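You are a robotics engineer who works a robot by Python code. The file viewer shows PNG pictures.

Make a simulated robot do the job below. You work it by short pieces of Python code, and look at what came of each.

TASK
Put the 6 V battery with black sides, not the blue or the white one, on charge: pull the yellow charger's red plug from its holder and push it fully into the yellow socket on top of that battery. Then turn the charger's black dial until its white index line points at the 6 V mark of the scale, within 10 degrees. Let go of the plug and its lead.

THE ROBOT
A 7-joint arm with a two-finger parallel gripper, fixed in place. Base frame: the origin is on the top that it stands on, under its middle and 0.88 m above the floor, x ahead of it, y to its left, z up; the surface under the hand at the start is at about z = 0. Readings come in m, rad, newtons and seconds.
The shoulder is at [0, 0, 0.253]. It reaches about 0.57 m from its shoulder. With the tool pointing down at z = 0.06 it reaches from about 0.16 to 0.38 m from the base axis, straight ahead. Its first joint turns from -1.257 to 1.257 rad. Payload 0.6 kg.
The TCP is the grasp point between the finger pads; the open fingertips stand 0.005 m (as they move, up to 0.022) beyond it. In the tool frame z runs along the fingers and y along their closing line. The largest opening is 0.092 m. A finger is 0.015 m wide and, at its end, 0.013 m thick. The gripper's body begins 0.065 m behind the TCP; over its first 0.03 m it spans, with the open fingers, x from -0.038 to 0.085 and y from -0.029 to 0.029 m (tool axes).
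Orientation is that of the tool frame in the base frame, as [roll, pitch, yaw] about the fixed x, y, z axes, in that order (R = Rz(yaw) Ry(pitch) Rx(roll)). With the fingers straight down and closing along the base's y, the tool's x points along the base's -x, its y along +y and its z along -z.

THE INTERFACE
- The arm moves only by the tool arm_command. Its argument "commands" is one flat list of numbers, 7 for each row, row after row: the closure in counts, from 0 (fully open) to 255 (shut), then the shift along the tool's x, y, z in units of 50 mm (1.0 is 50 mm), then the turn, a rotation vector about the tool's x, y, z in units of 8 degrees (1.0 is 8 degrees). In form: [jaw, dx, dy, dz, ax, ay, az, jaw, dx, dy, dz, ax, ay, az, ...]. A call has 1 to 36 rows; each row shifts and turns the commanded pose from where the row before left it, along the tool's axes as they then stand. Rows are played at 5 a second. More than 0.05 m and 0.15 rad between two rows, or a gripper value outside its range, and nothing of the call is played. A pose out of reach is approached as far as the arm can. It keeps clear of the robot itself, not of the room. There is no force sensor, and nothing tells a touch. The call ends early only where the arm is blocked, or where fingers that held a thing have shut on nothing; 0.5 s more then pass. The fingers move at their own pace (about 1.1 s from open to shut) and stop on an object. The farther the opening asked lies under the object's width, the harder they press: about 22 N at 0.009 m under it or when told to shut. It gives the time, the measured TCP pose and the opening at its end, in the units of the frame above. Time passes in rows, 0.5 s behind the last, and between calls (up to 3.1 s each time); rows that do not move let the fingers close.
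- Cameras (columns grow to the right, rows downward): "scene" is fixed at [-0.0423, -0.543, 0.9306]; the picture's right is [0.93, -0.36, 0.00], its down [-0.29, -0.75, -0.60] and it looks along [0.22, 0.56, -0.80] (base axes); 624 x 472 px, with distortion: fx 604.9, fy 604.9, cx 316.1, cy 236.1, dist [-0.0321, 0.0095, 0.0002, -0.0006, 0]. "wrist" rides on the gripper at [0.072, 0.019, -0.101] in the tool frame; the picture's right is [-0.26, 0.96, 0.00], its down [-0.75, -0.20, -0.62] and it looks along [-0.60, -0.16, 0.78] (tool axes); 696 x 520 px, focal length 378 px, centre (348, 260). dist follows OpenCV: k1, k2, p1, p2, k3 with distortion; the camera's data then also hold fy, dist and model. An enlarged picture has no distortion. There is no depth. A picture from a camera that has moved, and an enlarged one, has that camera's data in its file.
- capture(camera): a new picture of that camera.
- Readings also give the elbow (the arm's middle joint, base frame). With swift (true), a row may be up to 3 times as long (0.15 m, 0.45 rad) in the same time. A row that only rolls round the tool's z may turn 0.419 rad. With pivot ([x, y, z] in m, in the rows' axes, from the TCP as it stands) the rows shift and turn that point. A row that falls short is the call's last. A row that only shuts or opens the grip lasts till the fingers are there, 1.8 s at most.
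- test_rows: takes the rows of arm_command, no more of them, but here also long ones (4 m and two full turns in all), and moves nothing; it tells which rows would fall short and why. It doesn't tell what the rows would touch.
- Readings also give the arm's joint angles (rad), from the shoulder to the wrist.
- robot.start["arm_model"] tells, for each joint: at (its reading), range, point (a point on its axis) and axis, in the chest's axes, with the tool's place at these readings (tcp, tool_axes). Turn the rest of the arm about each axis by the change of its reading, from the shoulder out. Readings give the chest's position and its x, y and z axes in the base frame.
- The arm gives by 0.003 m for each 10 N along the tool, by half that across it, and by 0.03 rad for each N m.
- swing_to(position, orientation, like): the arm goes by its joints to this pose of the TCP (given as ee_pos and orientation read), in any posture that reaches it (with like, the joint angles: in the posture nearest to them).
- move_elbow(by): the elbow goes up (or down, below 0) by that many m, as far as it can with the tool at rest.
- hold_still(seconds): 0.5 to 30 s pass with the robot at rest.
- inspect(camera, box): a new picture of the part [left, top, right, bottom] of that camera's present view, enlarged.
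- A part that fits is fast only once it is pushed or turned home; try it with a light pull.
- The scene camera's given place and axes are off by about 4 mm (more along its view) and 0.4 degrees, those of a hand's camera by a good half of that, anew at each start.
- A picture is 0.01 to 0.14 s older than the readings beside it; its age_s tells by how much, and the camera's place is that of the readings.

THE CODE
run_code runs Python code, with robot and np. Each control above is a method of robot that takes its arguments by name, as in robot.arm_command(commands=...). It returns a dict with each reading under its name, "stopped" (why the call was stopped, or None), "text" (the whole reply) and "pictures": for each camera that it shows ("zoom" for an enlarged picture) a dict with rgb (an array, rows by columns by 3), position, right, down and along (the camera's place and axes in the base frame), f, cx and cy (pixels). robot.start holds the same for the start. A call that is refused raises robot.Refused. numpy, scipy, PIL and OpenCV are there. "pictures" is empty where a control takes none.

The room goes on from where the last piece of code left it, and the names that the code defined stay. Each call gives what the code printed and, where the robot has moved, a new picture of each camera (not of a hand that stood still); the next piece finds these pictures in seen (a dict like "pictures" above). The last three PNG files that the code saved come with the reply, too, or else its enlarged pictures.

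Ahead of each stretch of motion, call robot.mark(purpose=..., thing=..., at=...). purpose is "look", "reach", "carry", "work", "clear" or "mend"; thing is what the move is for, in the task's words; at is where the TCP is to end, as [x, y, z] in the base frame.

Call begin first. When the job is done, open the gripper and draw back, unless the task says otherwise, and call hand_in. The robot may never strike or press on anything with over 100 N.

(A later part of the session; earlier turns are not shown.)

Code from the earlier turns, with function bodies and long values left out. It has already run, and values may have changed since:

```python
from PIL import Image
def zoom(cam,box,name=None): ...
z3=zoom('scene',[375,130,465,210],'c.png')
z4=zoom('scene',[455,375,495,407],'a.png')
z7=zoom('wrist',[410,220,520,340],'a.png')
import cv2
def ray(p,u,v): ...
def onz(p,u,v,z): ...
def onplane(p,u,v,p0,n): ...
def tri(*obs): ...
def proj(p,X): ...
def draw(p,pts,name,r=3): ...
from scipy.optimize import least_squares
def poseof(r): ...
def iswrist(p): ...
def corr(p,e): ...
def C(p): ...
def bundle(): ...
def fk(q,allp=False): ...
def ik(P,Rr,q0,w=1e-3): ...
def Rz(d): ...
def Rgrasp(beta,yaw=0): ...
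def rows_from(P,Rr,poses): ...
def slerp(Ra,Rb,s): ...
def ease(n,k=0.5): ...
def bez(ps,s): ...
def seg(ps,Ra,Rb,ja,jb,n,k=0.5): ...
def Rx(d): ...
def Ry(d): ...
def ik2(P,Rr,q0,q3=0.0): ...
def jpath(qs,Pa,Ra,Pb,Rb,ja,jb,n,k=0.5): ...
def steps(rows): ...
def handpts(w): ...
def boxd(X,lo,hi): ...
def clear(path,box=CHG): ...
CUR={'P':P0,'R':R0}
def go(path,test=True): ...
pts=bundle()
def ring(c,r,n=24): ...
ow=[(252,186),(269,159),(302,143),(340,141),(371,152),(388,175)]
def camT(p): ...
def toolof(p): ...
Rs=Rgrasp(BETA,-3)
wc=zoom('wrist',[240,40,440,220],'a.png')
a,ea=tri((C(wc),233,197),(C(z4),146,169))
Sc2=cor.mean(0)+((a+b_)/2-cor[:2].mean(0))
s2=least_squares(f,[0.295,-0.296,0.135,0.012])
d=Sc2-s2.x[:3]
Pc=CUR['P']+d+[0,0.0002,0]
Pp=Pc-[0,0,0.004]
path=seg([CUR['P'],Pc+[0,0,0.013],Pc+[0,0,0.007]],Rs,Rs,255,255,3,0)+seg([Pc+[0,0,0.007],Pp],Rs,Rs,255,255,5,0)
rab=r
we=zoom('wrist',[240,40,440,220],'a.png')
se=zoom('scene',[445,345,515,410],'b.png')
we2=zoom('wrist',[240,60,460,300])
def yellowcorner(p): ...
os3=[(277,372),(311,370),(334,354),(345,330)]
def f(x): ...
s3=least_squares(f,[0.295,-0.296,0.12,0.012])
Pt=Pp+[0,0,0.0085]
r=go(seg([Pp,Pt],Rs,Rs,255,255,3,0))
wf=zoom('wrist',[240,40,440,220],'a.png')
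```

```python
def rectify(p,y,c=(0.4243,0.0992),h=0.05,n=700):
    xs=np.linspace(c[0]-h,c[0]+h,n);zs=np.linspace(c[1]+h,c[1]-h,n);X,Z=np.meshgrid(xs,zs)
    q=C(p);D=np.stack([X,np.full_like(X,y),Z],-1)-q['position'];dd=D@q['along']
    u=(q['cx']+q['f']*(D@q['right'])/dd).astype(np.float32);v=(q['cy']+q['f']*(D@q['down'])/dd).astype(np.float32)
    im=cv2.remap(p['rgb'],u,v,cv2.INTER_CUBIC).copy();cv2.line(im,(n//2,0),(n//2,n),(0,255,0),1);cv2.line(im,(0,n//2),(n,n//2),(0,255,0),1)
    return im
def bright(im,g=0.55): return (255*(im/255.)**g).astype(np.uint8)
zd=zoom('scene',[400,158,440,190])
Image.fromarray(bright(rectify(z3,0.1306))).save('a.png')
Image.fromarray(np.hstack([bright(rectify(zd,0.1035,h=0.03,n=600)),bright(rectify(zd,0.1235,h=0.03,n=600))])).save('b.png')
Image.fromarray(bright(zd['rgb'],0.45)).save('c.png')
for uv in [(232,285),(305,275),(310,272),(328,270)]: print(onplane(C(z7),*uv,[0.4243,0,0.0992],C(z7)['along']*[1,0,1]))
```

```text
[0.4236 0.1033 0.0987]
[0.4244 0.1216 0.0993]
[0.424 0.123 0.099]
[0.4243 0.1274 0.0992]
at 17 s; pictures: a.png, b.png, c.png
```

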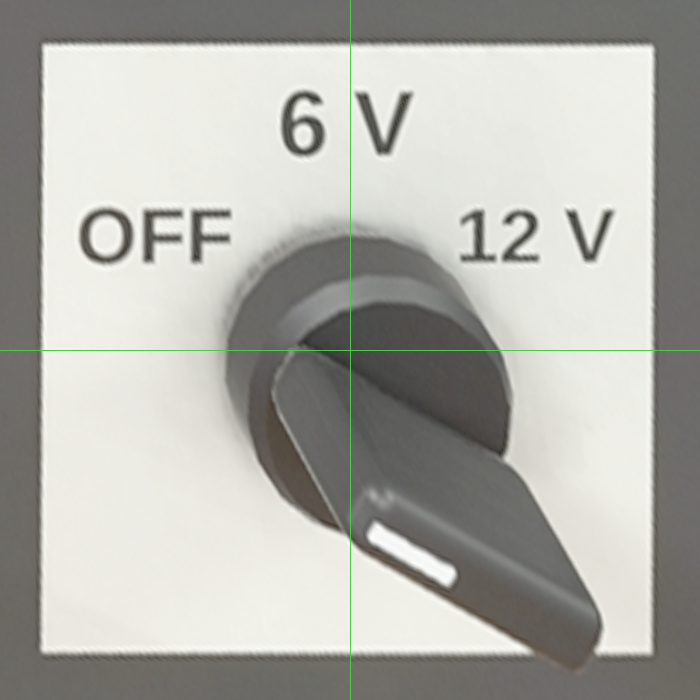

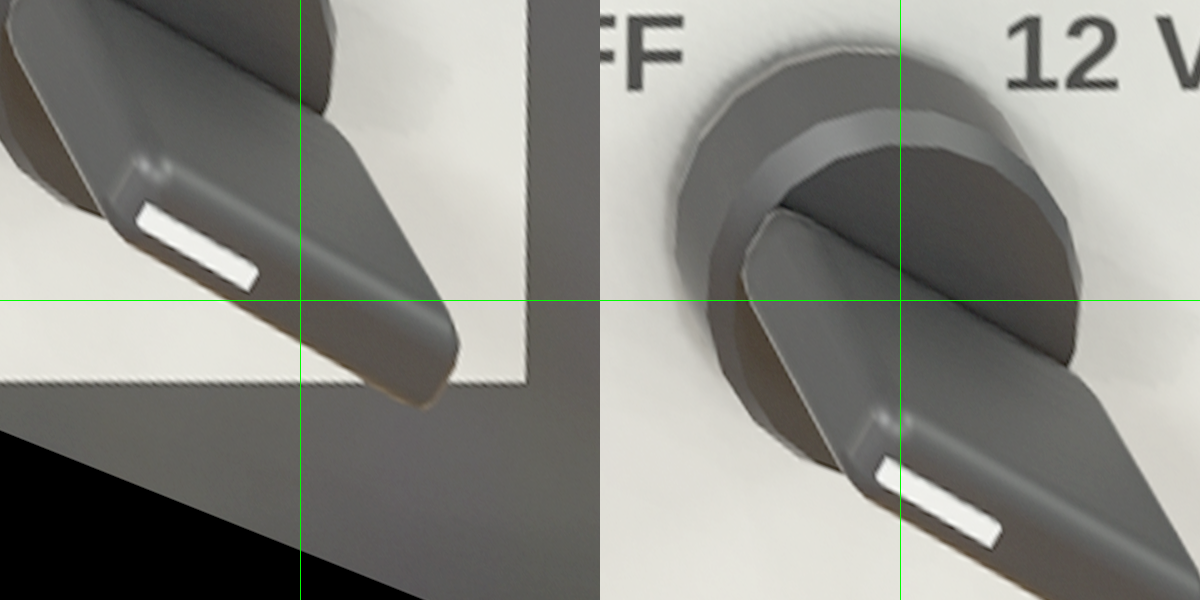

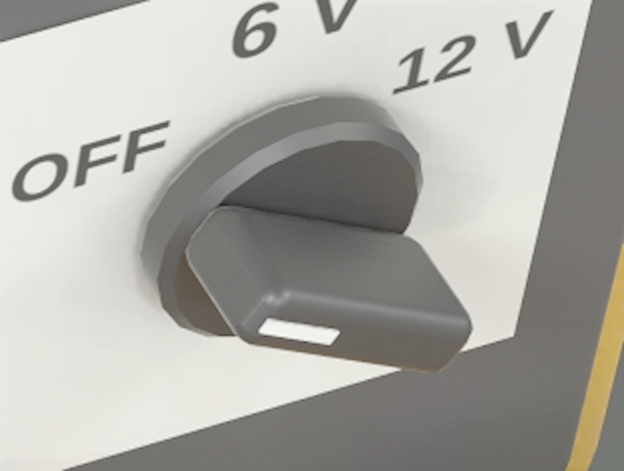

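```python
DC=np.array([0.4241,0.107,0.0993])
def Rdial(phi,al,ga,side):
    a=np.radians(al);z=np.array([0,np.cos(a),-np.sin(a)]);x=side*np.array([0,np.sin(a),np.cos(a)])
    return Ry(phi)@Rz(-ga)@np.array([x,np.cross(z,x),z]).T
def Pdial(Rr,c=DC): return c-0.013*Rr[:,2]
rng=np.random.default_rng(0)
def ikm(P,Rr,n=4):
    best=[]
    for i in range(n):
        q=np.array([0,1.2,0,0.7,0,0.3,0])+rng.uniform(-1,1,7)*[0.2,0.2,1.0,0.3,1.0,0.6,2.8]
        best.append(ik2(P,Rr,q,0))
    return min(best,key=lambda a:round(a[1],4)*100+abs(a[0][2])*0.01)
for side in (1,-1):
  for al in (0,20,35,50):
    for ga in (10,20,30):
        o=[]
        for phi in (-60,0):
            Rr=Rdial(phi,al,ga,side);q,e=ikm(Pdial(Rr),Rr,3);o.append((np.round(q,2),round(float(e),4)))
        print(side,al,ga,*o[0],*o[1])
```

```text
1 0 10 [ 0.09  1.97 -1.43  0.24  0.01 -1.69 -3.  ] 0.0531 [ 0.35  1.93  1.51  0.24 -0.    1.38  1.2 ] 0.0333
1 0 20 [ 0.07  2.03 -1.25  0.24  0.06 -1.68 -3.  ] 0.0505 [ 0.08  1.96 -1.47  0.24 -0.   -1.53 -1.97] 0.01
1 0 30 [ 0.05  2.06 -1.09  0.25 -0.19 -1.68  3.  ] 0.0495 [ 0.22  1.91 -1.15  0.03 -0.88 -1.17 -2.86] 0.0001
1 20 10 [ 0.08  1.96 -1.48  0.24  0.   -1.51 -2.99] 0.0032 [ 0.3   1.74  1.2   0.24 -0.    1.33  1.37] 0.0189
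1 20 20 [0.31 2.06 1.76 0.2  0.05 1.27 0.06] 0.0003 [ 0.38  1.76  1.    0.38 -0.5   1.1   1.85] 0.0001
1 20 30 [-0.06  2.04 -1.03  0.43  0.13 -1.57 -2.98] 0.0001 [ 0.29  1.49  0.    0.74 -1.18  0.14  2.5 ] 0.0
1 35 10 [ 0.31  1.55  0.    0.85 -1.24 -0.11  1.31] 0.0 [ 0.23  1.61  0.96  0.24 -0.    1.31  1.52] 0.0139
1 35 20 [ 0.3   1.62  0.    0.89 -1.3  -0.29  1.3 ] 0.0 [ 0.3   1.58  0.66  0.39 -0.64  1.05  2.18] 0.0001
1 35 30 [ 0.27  1.71  0.    0.89 -1.35 -0.46  1.3 ] 0.0 [ 0.21  1.28  0.    0.87 -0.98  0.35  2.56] 0.0
1 50 10 [ 0.2   1.22  0.    1.47 -0.98 -0.41  1.15] 0.0 [ 0.12  1.49  0.7   0.24 -0.    1.31  1.67] 0.0146
1 50 20 [ 0.2   1.29  0.    1.49 -1.07 -0.56  1.18] 0.0 [ 0.14  1.48  0.58  0.28 -0.3   1.21  2.08] 0.0001
1 50 30 [ 0.18  1.37 -0.    1.48 -1.16 -0.71  1.2 ] 0.0 [ 0.11  1.27  0.    0.65 -0.86  0.68  2.73] 0.0
-1 0 10 [ 0.09  1.97 -1.43  0.24 -0.   -1.69  0.13] 0.0531 [ 0.35  1.93  1.51  0.24 -0.    1.38 -1.94] 0.0333
-1 0 20 [ 0.08  2.03 -1.26  0.24 -0.   -1.68  0.08] 0.0504 [ 0.34  1.97  1.57  0.24 -0.01  1.29 -1.97] 0.01
-1 0 30 [ 0.03  2.06 -1.07  0.29 -0.04 -1.69  0.  ] 0.0491 [ 0.22  1.91 -1.15  0.03 -0.88 -1.17  0.29] 0.0001
-1 20 10 [ 0.08  1.95 -1.48  0.24 -0.   -1.51  0.15] 0.0032 [ 0.3   1.74  1.2   0.24 -0.    1.33 -1.77] 0.0189
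-1 20 20 [ 0.04  2.01 -1.27  0.29  0.   -1.52  0.1 ] 0.0003 [ 0.38  1.76  1.    0.38 -0.5   1.1  -1.29] 0.0001
-1 20 30 [0.22 2.06 2.09 0.03 0.58 1.29 2.68] 0.0064 [ 0.29  1.49 -0.    0.74 -1.18  0.14 -0.64] 0.0
-1 35 10 [ 0.31  1.55  0.    0.85 -1.24 -0.11 -1.83] 0.0 [ 0.23  1.61  0.96  0.24 -0.    1.31 -1.63] 0.0139
-1 35 20 [ 0.3   1.62 -0.    0.89 -1.3  -0.29 -1.84] 0.0 [ 0.3   1.58  0.66  0.39 -0.64  1.05 -0.96] 0.0001
-1 35 30 [ 0.27  1.71  0.    0.89 -1.35 -0.46 -1.84] 0.0 [ 0.21  1.28 -0.    0.87 -0.98  0.35 -0.58] 0.0
-1 50 10 [ 0.2   1.22 -0.    1.47 -0.98 -0.41 -1.99] 0.0 [ 0.12  1.49  0.7   0.24 -0.    1.31 -1.47] 0.0146
-1 50 20 [ 0.2   1.29 -0.    1.49 -1.07 -0.56 -1.97] 0.0 [ 0.14  1.48  0.58  0.28 -0.3   1.21 -1.07] 0.0001
-1 50 30 [ 0.18  1.37 -0.    1.48 -1.16 -0.71 -1.94] 0.0 [ 0.11  1.27  0.    0.65 -0.86  0.68 -0.41] 0.0
at 17 s; pictures: none, as the robot has not moved
```

```python
DC=np.array([0.4241,0.1055,0.0993]);AL=35;G0=12
def turn(g1,n,c=DC,j=255,k=0.4,p1=0):
    out=[]
    for s_ in ease(n,k):
        Rr=Rdial(-60+(60+p1)*s_,AL,G0+(g1-G0)*s_,1);out.append((Pdial(Rr,c),Rr,j))
    return out
Rd0=Rdial(-60,AL,G0,1);Pd0=Pdial(Rd0);Pdp=Pd0-0.04*Rd0[:,2]
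qn=np.array(r['joint angles'])
Pback=CUR['P']-0.06*Rs[:,2]
qb,e=ik2(Pback,Rs,qn,-0.35);print(qb,e)
qd,e=ik2(Pdp,Rd0,np.array([0.3,1.55,0,0.85,-1.24,-0.1,1.3]),0.0);print(qd,e)
qd,e=ik2(Pdp,Rd0,qd,0.3);print(qd,e)
back=seg([CUR['P'],Pback],Rs,Rs,135,135,1,0)
tr=jpath([qb,qd],Pback,Rs,Pdp,Rd0,135,165,18,0.3)
for p,r_,j in tr: print(p,r_[:,2],r_[:,0])
print(clear(tr),steps(rows_from(Pback,Rs,tr)))
for g1 in (20,23,26):
    path=back+tr+[(Pd0,Rd0,165)]+turn(g1,10)
    print(g1,robot.test_rows(commands=rows_from(CUR['P'],CUR['R'],path))['text'])
print(clear(turn(23,10)))
```

```text
[ 0.3493  1.0318 -0.4036  0.4967  0.6141  1.3641  0.483 ] 3.7393264276564422e-06
[ 0.4369  1.4785 -0.      1.0816 -1.3485 -0.081   1.1484] 7.693421066169308e-10
[ 0.5868  1.4885  0.3     1.1757 -1.148   0.1381  0.9906] 1.919491273720621e-10
[ 0.3061 -0.2681  0.203 ] [-0.0174 -0.4936 -0.8695] [-0.0176  0.8697 -0.4933]
[ 0.314  -0.2679  0.186 ] [-0.0004 -0.4813 -0.8765] [-0.086   0.8733 -0.4795]
[ 0.3231 -0.2651  0.1665] [ 0.0255 -0.4596 -0.8878] [-0.1572  0.8752 -0.4576]
[ 0.3333 -0.2589  0.145 ] [ 0.0601 -0.4252 -0.9031] [-0.2286  0.8748 -0.4271]
[ 0.344  -0.2484  0.1221] [ 0.1024 -0.3751 -0.9213] [-0.2975  0.8722 -0.3882]
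[ 0.3546 -0.2331  0.0987] [ 0.1504 -0.3071 -0.9397] [-0.3619  0.8675 -0.3414]
[ 0.3648 -0.2128  0.0761] [ 0.2018 -0.2202 -0.9543] [-0.4198  0.8609 -0.2874]
[ 0.3739 -0.1876  0.0557] [ 0.2541 -0.1153 -0.9603] [-0.4705  0.8528 -0.2269]
[ 0.3816 -0.1583  0.039 ] [ 0.305   0.0045 -0.9523] [-0.5133  0.8431 -0.1604]
[ 0.3877 -0.1261  0.0272] [ 0.3528  0.1343 -0.926 ] [-0.5486  0.8314 -0.0885]
[ 0.3921 -0.0925  0.0211] [ 0.3964  0.2673 -0.8783] [-0.5768  0.8168 -0.0117]
[ 0.395  -0.0592  0.0212] [ 0.4353  0.3962 -0.8084] [-0.5988  0.798   0.0687]
[ 0.3965 -0.0279  0.0271] [ 0.4695  0.5139 -0.7179] [-0.6154  0.7735  0.1512]
[ 0.397  -0.      0.0382] [ 0.4994  0.6144 -0.6109] [-0.6277  0.7426  0.2337]
[0.3967 0.0234 0.0531] [ 0.5252  0.6937 -0.4929] [-0.6365  0.7047  0.3136]
[0.3958 0.0419 0.0704] [ 0.5473  0.7504 -0.3707] [-0.6426  0.6605  0.3883]
[0.3946 0.0555 0.0888] [ 0.5662  0.7852 -0.2508] [-0.6469  0.6118  0.4553]
[0.3933 0.0645 0.1067] [ 0.5819  0.8013 -0.1393] [-0.6498  0.561   0.5129]
[0.2725 0.2673 0.2614 0.2545 0.2465 0.2373 0.226  0.2129 0.1981 0.1753
 0.1526 0.1312 0.1126 0.0975 0.0824 0.0673 0.0511 0.0384] (18, np.float64(0.0348), np.float64(0.156))
20 every row is in reach
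23 every row is in reach
26 every row is in reach
[0.011  0.0108 0.0105 0.0102 0.0099 0.0096 0.0094 0.0091 0.0089 0.0088]
at 17 s; pictures: scene, wrist
```

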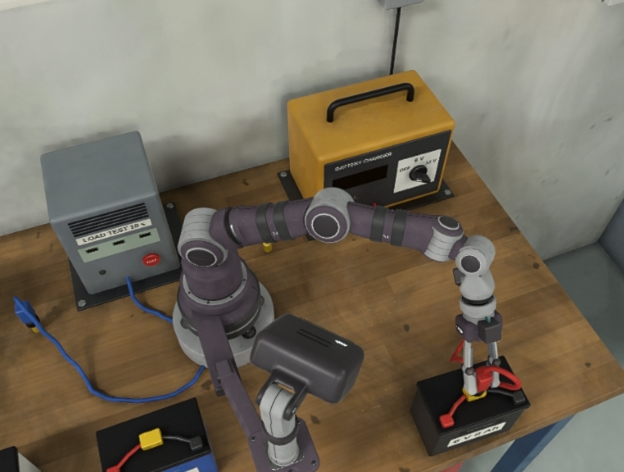

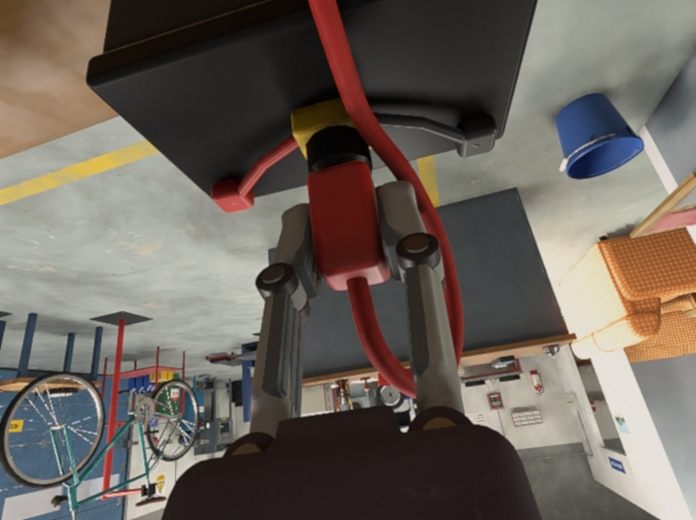

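```python
Pback=CUR['P']-0.055*Rs[:,2]+[0,0.012,-0.004]
back=seg([CUR['P'],CUR['P']-0.03*Rs[:,2],Pback],Rs,Rs,150,150,5,0.5)
tr=seg([Pback,[0.31,-0.16,0.235],Pdp-0.08*Rd0[:,2],Pdp],Rs,Rd0,150,165,20,0.3)
q=qb
for p,r_,j in tr:
    q,e=ik2(p,r_,q,-0.1);print(p,np.round(q,2),round(e,4),(p+handpts(0.04)@r_.T)[:,2].min().round(3))
print(steps(rows_from(Pback,Rs,tr)),robot.test_rows(commands=rows_from(CUR['P'],CUR['R'],back+tr+[(Pd0,Rd0,165)]+turn(22,9)))['text'])
robot.mark(purpose='clear',thing="let go of the red plug and its lead",at=Pback.tolist())
r=go([(CUR['P'],Rs,150)]+back)
wh=zoom('wrist',[220,0,480,260],'a.png')
sh=zoom('scene',[440,335,530,415],'b.png')
```

```text
[ 0.3007 -0.246   0.2114] [ 0.34  0.95 -0.19  0.63  0.91  1.23  0.27] 0.0 0.189
[ 0.3024 -0.2332  0.2126] [ 0.37  0.79 -0.1   0.87  0.71  1.15  0.47] 0.0 0.189
[ 0.3045 -0.2186  0.2126] [ 0.39  0.67 -0.1   1.05  0.44  1.11  0.69] 0.0 0.187
[ 0.3071 -0.2025  0.211 ] [ 0.42  0.59 -0.1   1.18  0.21  1.08  0.87] 0.0 0.184
[ 0.3101 -0.1849  0.2079] [ 0.45  0.53 -0.1   1.28 -0.    1.03  1.01] 0.0 0.18
[ 0.3137 -0.166   0.2032] [ 0.47  0.49 -0.1   1.37 -0.18  0.96  1.13] 0.0 0.174
[ 0.3178 -0.1462  0.197 ] [ 0.49  0.47 -0.1   1.45 -0.33  0.87  1.22] 0.0 0.166
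[ 0.3224 -0.1257  0.1895] [ 0.5   0.46 -0.1   1.54 -0.45  0.77  1.27] 0.0 0.158
[ 0.3274 -0.1048  0.181 ] [ 0.51  0.47 -0.1   1.61 -0.56  0.66  1.29] 0.0 0.147
[ 0.3329 -0.0839  0.1718] [ 0.51  0.49 -0.1   1.68 -0.64  0.54  1.29] 0.0 0.137
[ 0.3386 -0.0633  0.1622] [ 0.51  0.54 -0.1   1.73 -0.72  0.42  1.27] 0.0 0.126
[ 0.3447 -0.0434  0.1526] [ 0.51  0.61 -0.1   1.76 -0.81  0.31  1.24] 0.0 0.115
[ 0.351  -0.0245  0.1433] [ 0.5   0.69 -0.1   1.77 -0.89  0.2   1.2 ] 0.0 0.105
[ 0.3575 -0.0068  0.1347] [ 0.48  0.79 -0.1   1.74 -0.98  0.11  1.16] 0.0 0.097
[0.3639 0.0094 0.127 ] [ 0.47  0.91 -0.1   1.69 -1.06  0.04  1.13] 0.0 0.089
[0.3703 0.0239 0.1205] [ 0.45  1.02 -0.1   1.61 -1.15 -0.02  1.1 ] 0.0 0.083
[0.3765 0.0367 0.1152] [ 0.44  1.14 -0.1   1.51 -1.23 -0.07  1.1 ] 0.0 0.078
[0.3825 0.0478 0.1111] [ 0.42  1.26 -0.1   1.38 -1.3  -0.1   1.11] 0.0 0.075
[0.3881 0.057  0.1084] [ 0.4   1.37 -0.1   1.22 -1.36 -0.13  1.14] 0.0 0.072
[0.3933 0.0645 0.1067] [ 0.39  1.48 -0.1   1.05 -1.4  -0.16  1.19] 0.0 0.067
(20, np.float64(0.0235), np.float64(0.108)) every row is in reach
time: 18.9
ee_pos: [0.2994, -0.2568, 0.2078]
orientation: [3.141, 0.522, 1.52]
grip_width: 0.0381
joint angles: [0.271, 0.883, -0.457, 0.836, 0.314, 1.208, 0.784]
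elbow: [0.1502, -0.0519, 0.3581]
joints allow a turn about the tool's z of: [2.793, -4.887]
chest position: [-0.0002, -0.0007, 0.2536]
chest axes: [[1.0, 0.0, 0.0], [0.0, 1.0, 0.0], [0.0, 0.0, 1.0]]
err [-0.      0.0003 -0.0013] [ 0.09   -0.0341  0.1065] stopped None
at 19 s; pictures: scene, wrist, a.png, b.png
```

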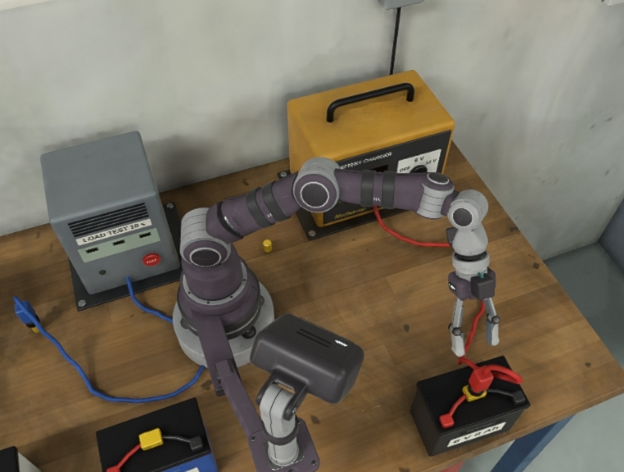

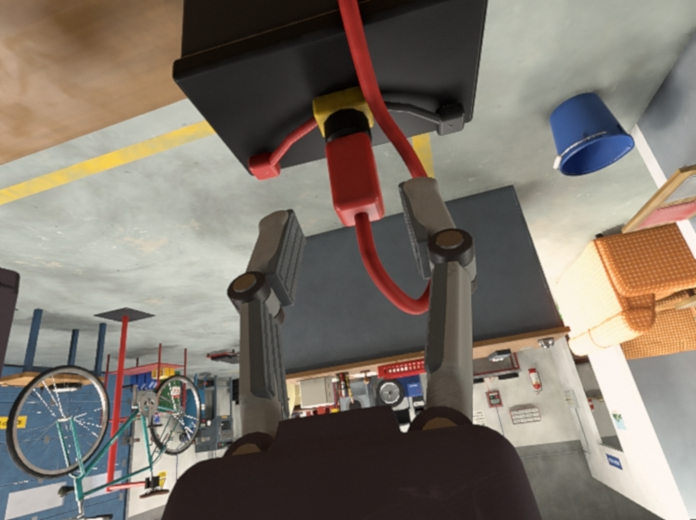

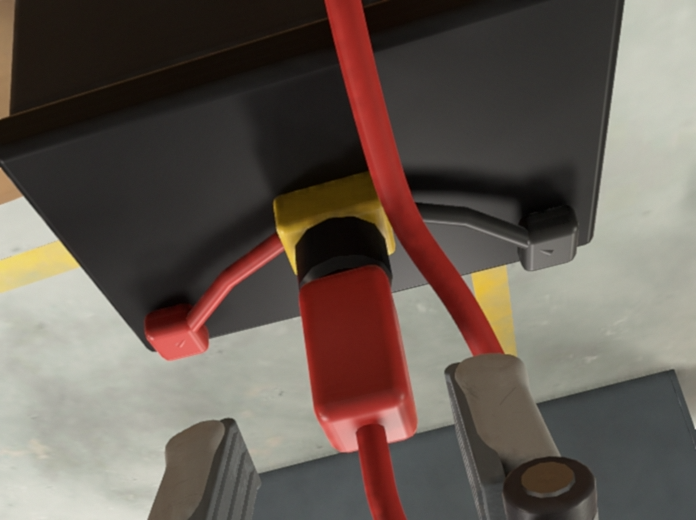

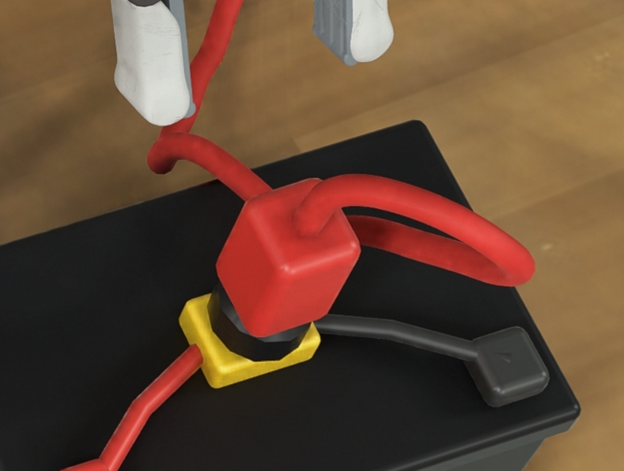

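```python
print('plug top',tri((C(wh),371,432),(C(sh),311,224)))
tr=seg([CUR['P'],[0.31,-0.16,0.24],Pdp-0.08*Rd0[:,2],Pdp],Rs,Rd0,150,168,18,0.4)
print(steps(rows_from(CUR['P'],Rs,tr)),clear(tr).min())
robot.mark(purpose='reach',thing="charger's black dial",at=Pd0.tolist())
r=go(tr)
wi=zoom('wrist',[230,40,470,260],'a.png')
si=zoom('scene',[375,140,455,215],'b.png')
```

```text
plug top (array([ 0.2973, -0.2986,  0.1734]), [0.0004, 0.0004])
(18, np.float64(0.0273), np.float64(0.125)) 0.03851752962669422
time: 23.1
ee_pos: [0.3928, 0.0665, 0.1087]
orientation: [1.732, -0.54, 2.433]
grip_width: 0.0319
joint angles: [0.738, 1.539, 0.595, 1.265, -0.892, 0.314, 0.799]
elbow: [0.1486, -0.1183, 0.2395]
joints allow a turn about the tool's z of: [2.967, -4.189]
chest position: [-0.0002, -0.0007, 0.2536]
chest axes: [[1.0, 0.0, 0.0], [0.0, 1.0, 0.0], [0.0, 0.0, 1.0]]
err [-0.0005  0.002   0.002 ] [0.122  0.0081 0.1569] stopped None
at 23 s; pictures: scene, wrist, a.png, b.png
```

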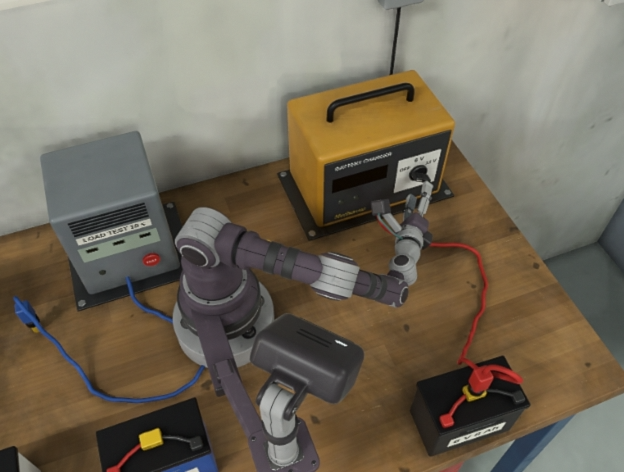

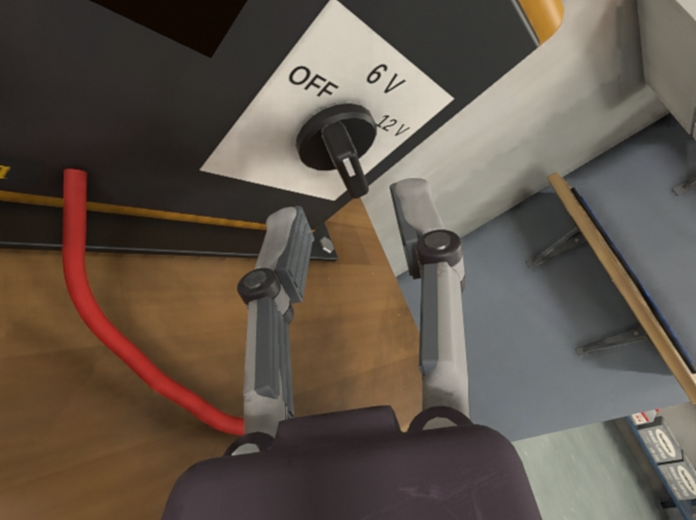

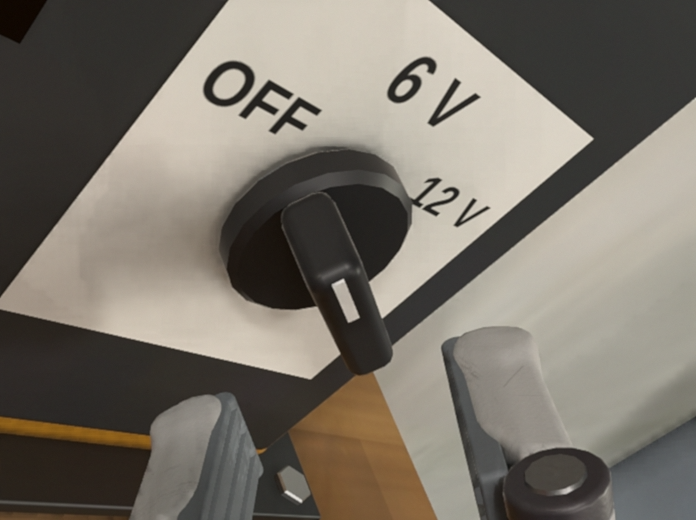

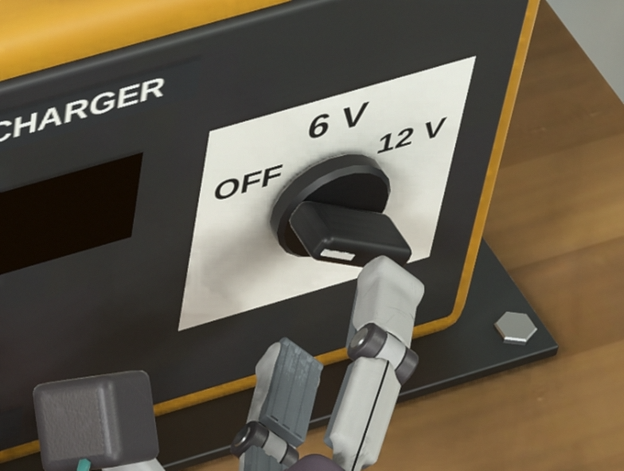

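```python
W3=seen['wrist']
L2=tri((C(wi),593,139),(C(si),475.5,56));L3=tri((C(wi),-2,309),(C(si),178,331));L4=tri((C(wi),312,379),(C(si),429,256));Wm=tri((C(wi),345,300),(C(si),337,255))
print(L2,L3,L4,Wm,sep='\n');cen=(L2[0]+L3[0])/2;print(cen)
print(toolof(wi)[0],toolof(W3)[0],r['ee_pos'],CUR['P'])
# fingertip inner edge mid-points
print(tri((C(wi),246,430),(C(si),303,352)), CUR['P']+Rd0@[0,-0.016,0.022])
for g1 in (20,22):
    print(robot.test_rows(commands=rows_from(CUR['P'],CUR['R'],[(Pd0,Rd0,168)]+turn(g1,10,p1=3)))['text'])
```

```text
(array([0.4671, 0.1316, 0.143 ]), [0.0013, 0.0013])
(array([0.3768, 0.1263, 0.0625]), [0.0009, 0.0009])
(array([0.4677, 0.1322, 0.0557]), [0.0012, 0.0012])
(array([0.4132, 0.1044, 0.1055]), [0.0015, 0.0015])
[0.4219 0.129  0.1027]
[0.3906 0.0663 0.107 ] [0.3906 0.0663 0.107 ] [0.3928, 0.0665, 0.1087] [0.3933 0.0645 0.1067]
(array([0.3956, 0.0861, 0.0891]), [0.0015, 0.0015]) [0.3982 0.0855 0.0901]
every row is in reach
every row is in reach
at 23 s; pictures: scene, wrist
```

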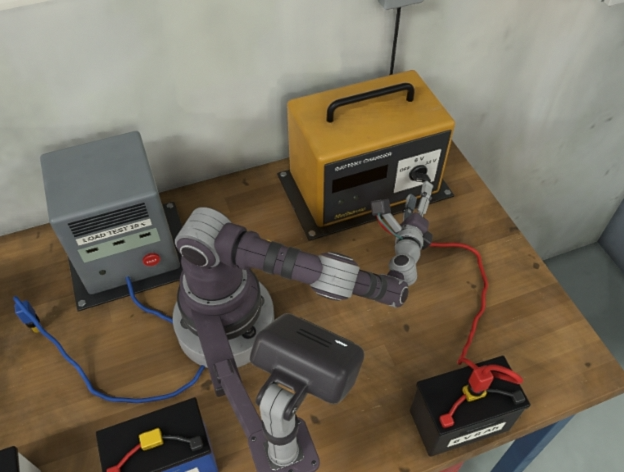

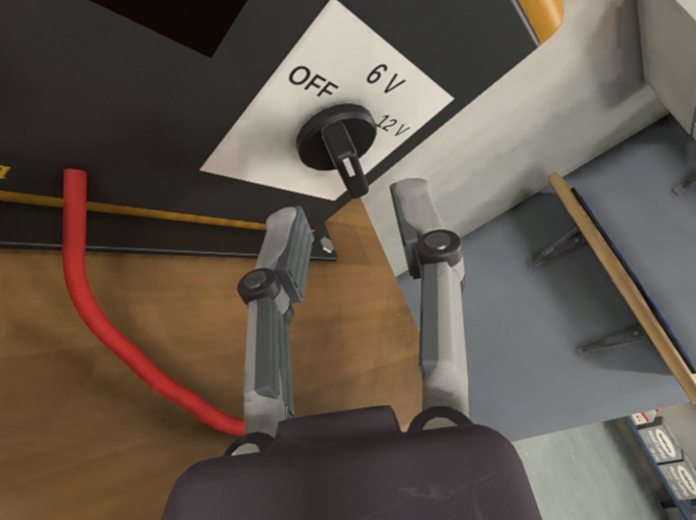

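```python
Pw,Rw=toolof(wi)
for nm,uv,X in (('white',(345,300),pts['white']),('L2',(593,139),pts['L2']),('L4',(312,379),np.array([0.4679,0.1305,0.0560]))):
    o,dv=ray(C(wi),*uv);Y=o+dv*((X-o)@dv)
    print(nm,'seen in tool',Rw.T@(Y-Pw),'expected',Rd0.T@(X-CUR['P']),'by reading',poseof(r)[1].T@(X-poseof(r)[0]))
for uv in ((230,393),(443,345)):
    print(Rw.T@(onplane(C(wi),*uv,Pw+Rw@[0.0075,0,0],Rw[:,0])-Pw))
```

```text
white seen in tool [0.0073 0.0022 0.0441] expected [0.0079 0.0007 0.0428] by reading [ 0.0053 -0.0004  0.0418]
L2 seen in tool [0.0064 0.0545 0.0922] expected [0.007  0.0532 0.0912] by reading [0.0043 0.0521 0.0902]
L4 seen in tool [-0.0383 -0.0188  0.1047] expected [-0.0375 -0.0201  0.1033] by reading [-0.0403 -0.0212  0.1022]
[ 0.0075 -0.0162  0.0211]
[0.0075 0.017  0.0198]
at 23 s; pictures: none, as the robot has not moved
```

```python
DC=np.array([0.4244,0.106,0.0998])
Pd0=Pdial(Rd0,DC)
robot.mark(purpose='reach',thing="charger's black dial",at=Pd0.tolist())
r=go(seg([CUR['P'],Pd0],Rd0,Rd0,168,180,5,0.7)+[(Pd0,Rd0,180),(Pd0,Rd0,255)])
wj=zoom('wrist',[240,100,460,320],'a.png')
sj=zoom('scene',[375,140,455,215],'b.png')
```

```text
time: 25.2
ee_pos: [0.4167, 0.0961, 0.1005]
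orientation: [1.733, -0.538, 2.429]
grip_width: 0.0125
joint angles: [0.592, 1.628, 0.667, 1.08, -0.813, 0.302, 0.841]
elbow: [0.1639, -0.0948, 0.2201]
joints allow a turn about the tool's z of: [2.967, -6.283]
chest position: [-0.0002, -0.0007, 0.2536]
chest axes: [[1.0, 0.0, 0.0], [0.0, 1.0, 0.0], [0.0, 0.0, 1.0]]
err [-0.0001  0.0005 -0.0011] [ 0.01   -0.0468 -0.0428] stopped None
at 25 s; pictures: scene, wrist, a.png, b.png
```

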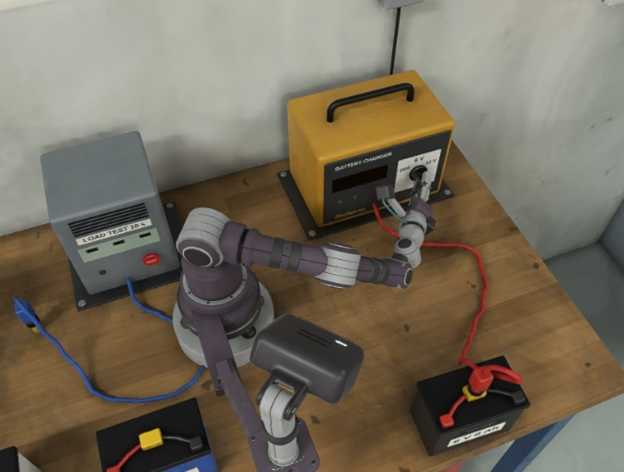

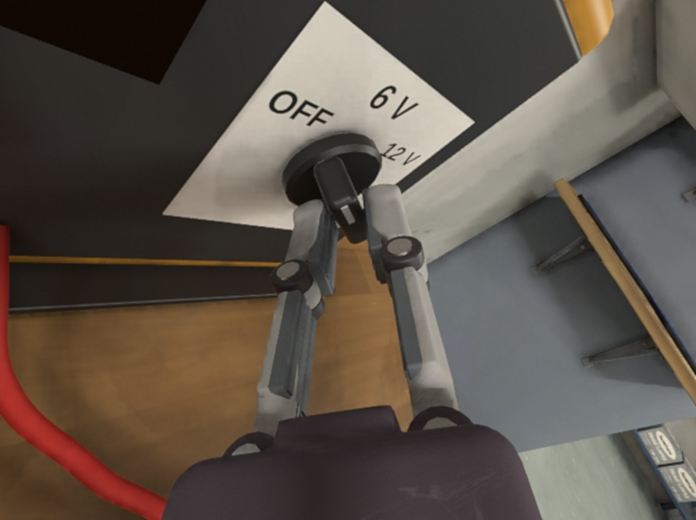

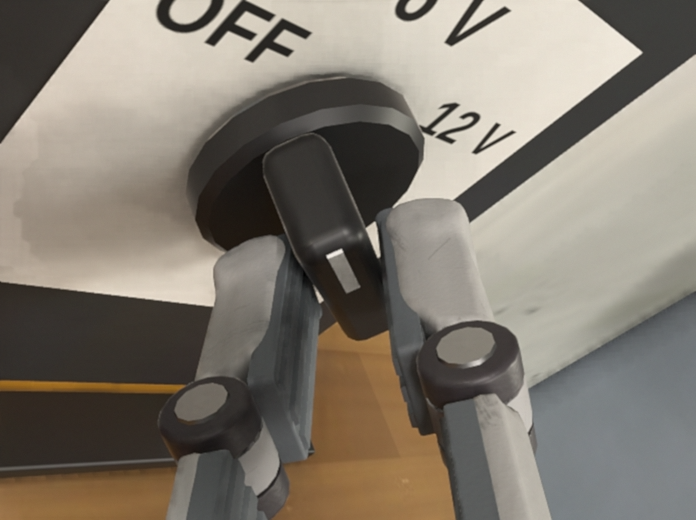

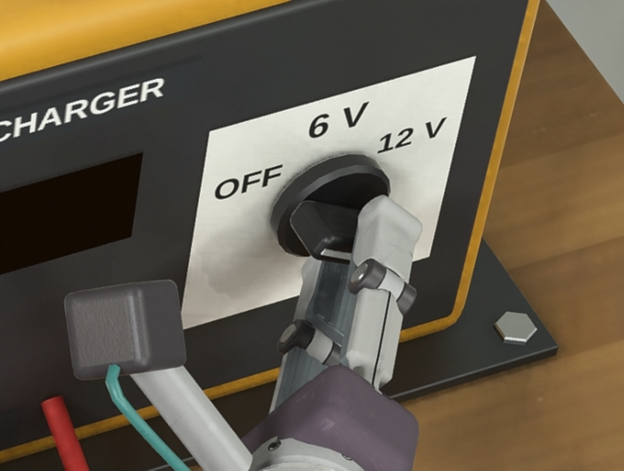

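```python
path=turn(20,11,c=DC)
print(steps(rows_from(CUR['P'],CUR['R'],path)))
robot.mark(purpose='work',thing="turn charger's black dial to 6 V",at=path[-1][0].tolist())
r=go(path)
wk=zoom('wrist',[220,40,480,300],'a.png')
sk=zoom('scene',[375,140,455,215],'b.png')
Image.fromarray(np.hstack([bright(rectify(wk,0.1035,h=0.045,n=600)),bright(rectify(wk,0.131,h=0.045,n=600))])).save('c.png')
```

```text
(11, np.float64(0.0008), np.float64(0.115))
time: 28.0
ee_pos: [0.4203, 0.0951, 0.1071]
orientation: [-3.136, -0.96, 1.225]
grip_width: 0.0135
joint angles: [0.382, 1.491, 0.876, 0.635, -0.166, 1.012, 1.749]
elbow: [0.1833, -0.0554, 0.2519]
joints allow a turn about the tool's z of: [1.92, -5.236]
chest position: [-0.0002, -0.0007, 0.2536]
chest axes: [[1.0, 0.0, 0.0], [0.0, 1.0, 0.0], [0.0, 0.0, 1.0]]
err [-0.0005 -0.0009 -0.0002] [0.0663 0.1715 0.4498] stopped None
at 28 s; pictures: scene, wrist, a.png, b.png, c.png
```

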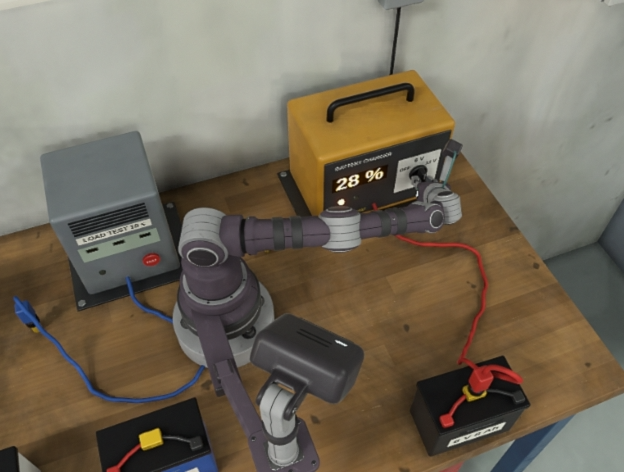

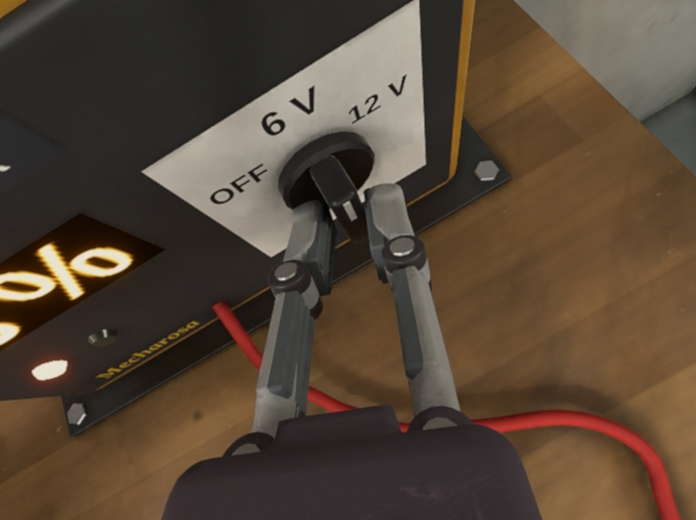

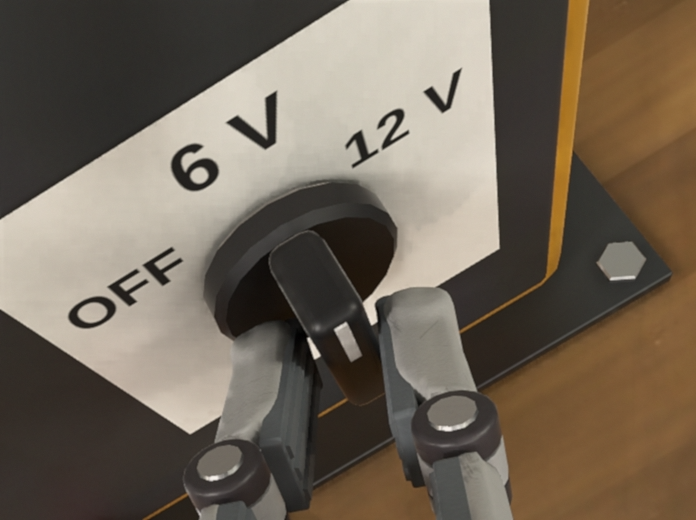

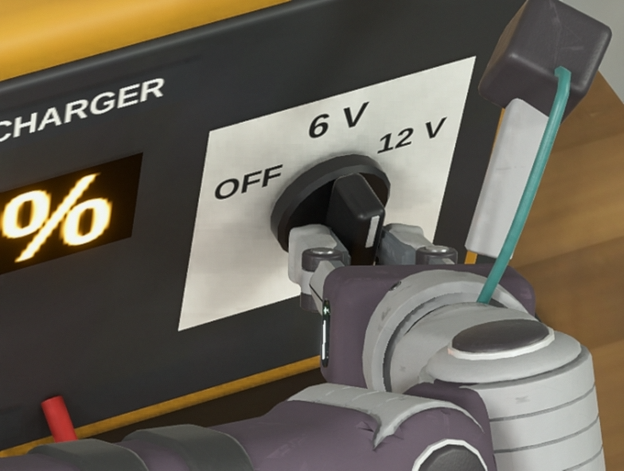

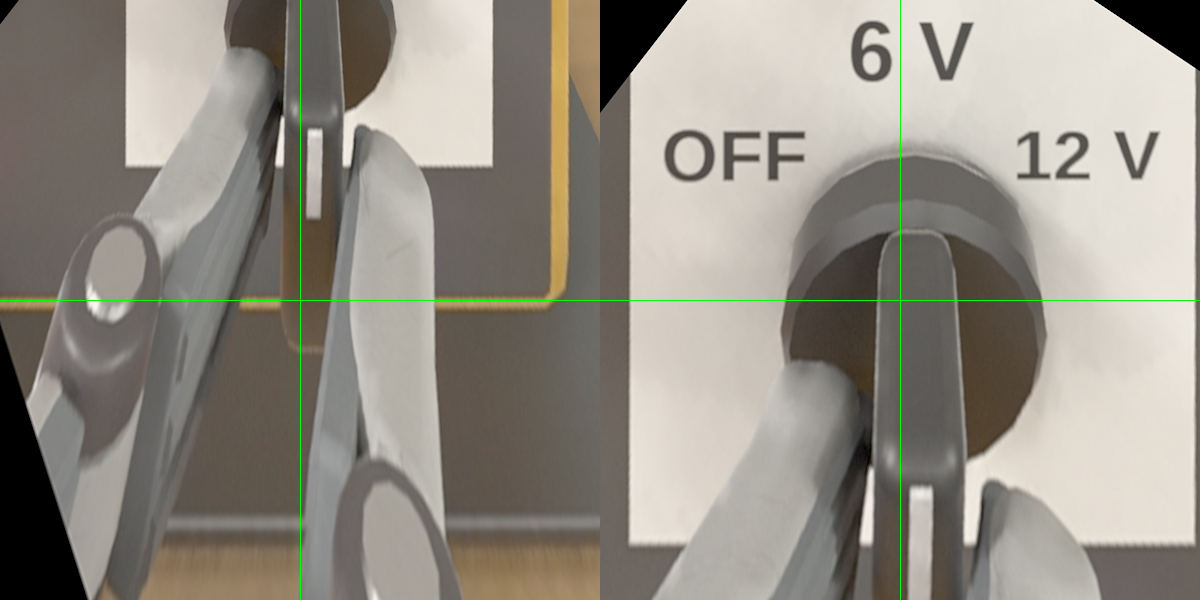

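```python
Pe,Re=CUR['P'],CUR['R']
Pf=Pe-0.10*Re[:,2]+[-0.02,0,0]
ps=seg([Pe,Pe-0.05*Re[:,2],Pf],Re,Re,180,180,8,0.7)
js=[180,180,160,110,60,0,0,0]
path=[(Pe,Re,180)]+[(p,r_,j) for (p,r_,_),j in zip(ps,js)]
print(clear(path))
robot.mark(purpose='clear',thing="let go of the dial and draw back",at=Pf.tolist())
r=go(path)
sm=zoom('scene',[320,125,470,235],'a.png')
sn=zoom('scene',[400,345,540,465],'b.png')
wm=zoom('wrist',[200,0,480,210])
Image.fromarray(np.hstack([bright(rectify(wm,0.1035,h=0.05,n=600)),bright(rectify(wm,0.131,h=0.05,n=600))])).save('c.png')
```

```text
[0.0043 0.0095 0.0185 0.0287 0.0384 0.0481 0.0572 0.0662 0.0714]
time: 30.7
ee_pos: [0.3746, 0.0193, 0.1664]
orientation: [-3.139, -0.961, 1.217]
grip_width: 0.0918
joint angles: [0.826, 1.178, 0.93, 1.131, -0.244, 1.031, 1.784]
elbow: [0.1381, -0.1231, 0.3136]
joints allow a turn about the tool's z of: [2.618, -5.934]
chest position: [-0.0002, -0.0007, 0.2536]
chest axes: [[1.0, 0.0, 0.0], [0.0, 1.0, 0.0], [0.0, 0.0, 1.0]]
err [0.0019 0.0003 0.0018] [ 0.0868  0.0589 -0.1493] stopped None
at 31 s; pictures: scene, wrist, a.png, b.png, c.png
```

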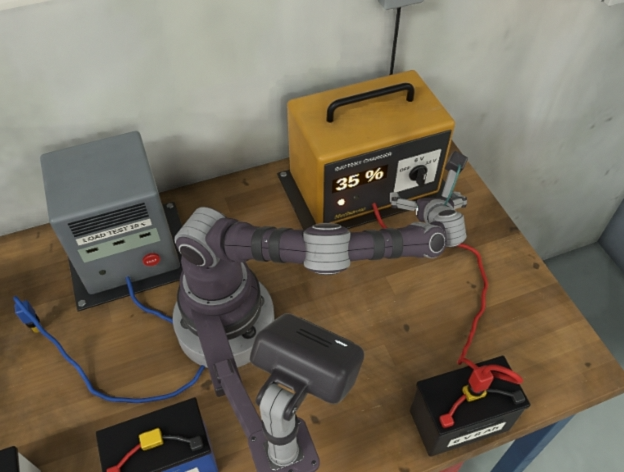

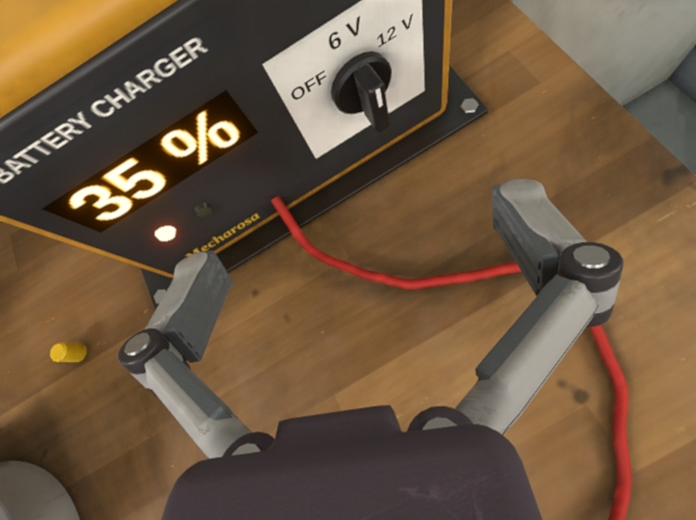

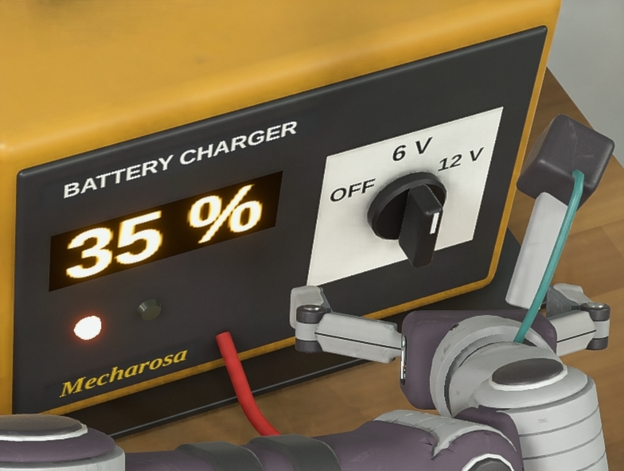

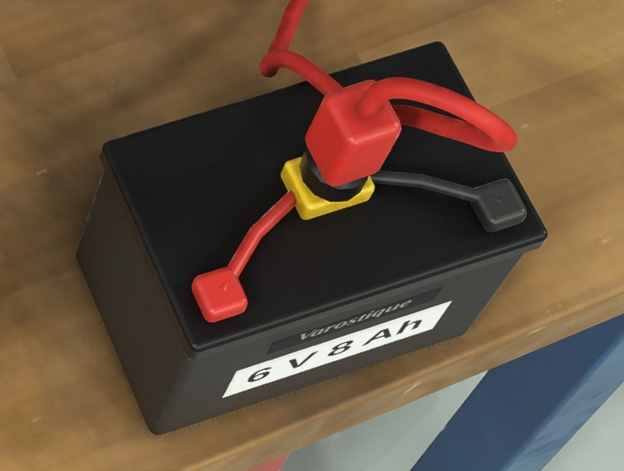

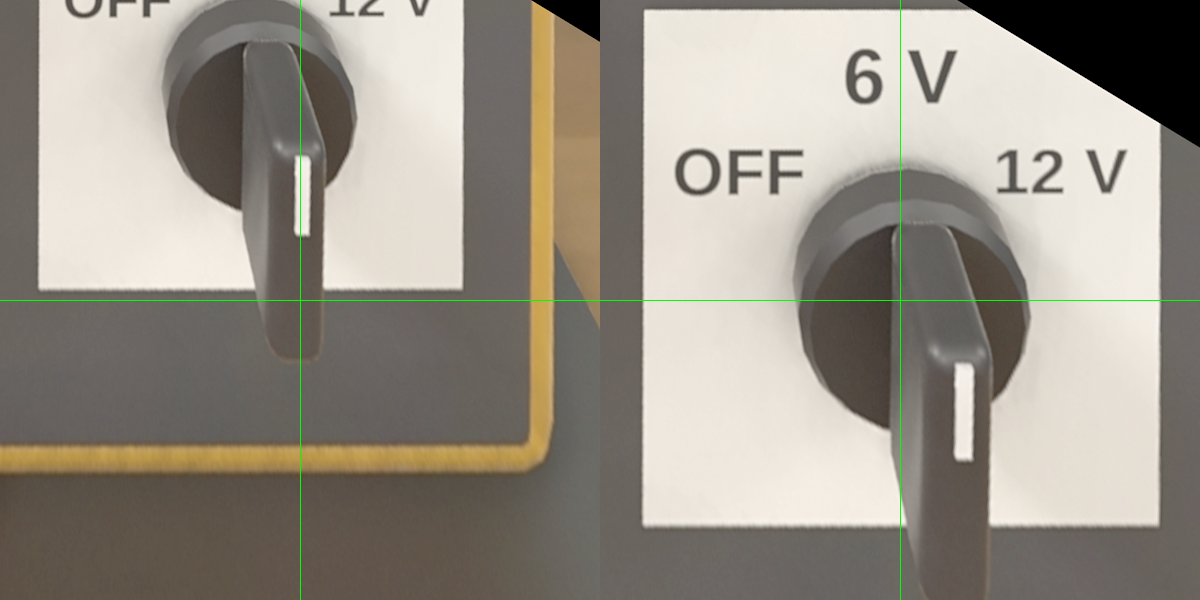

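Request:
hand_in()

```text
Handed in.
```

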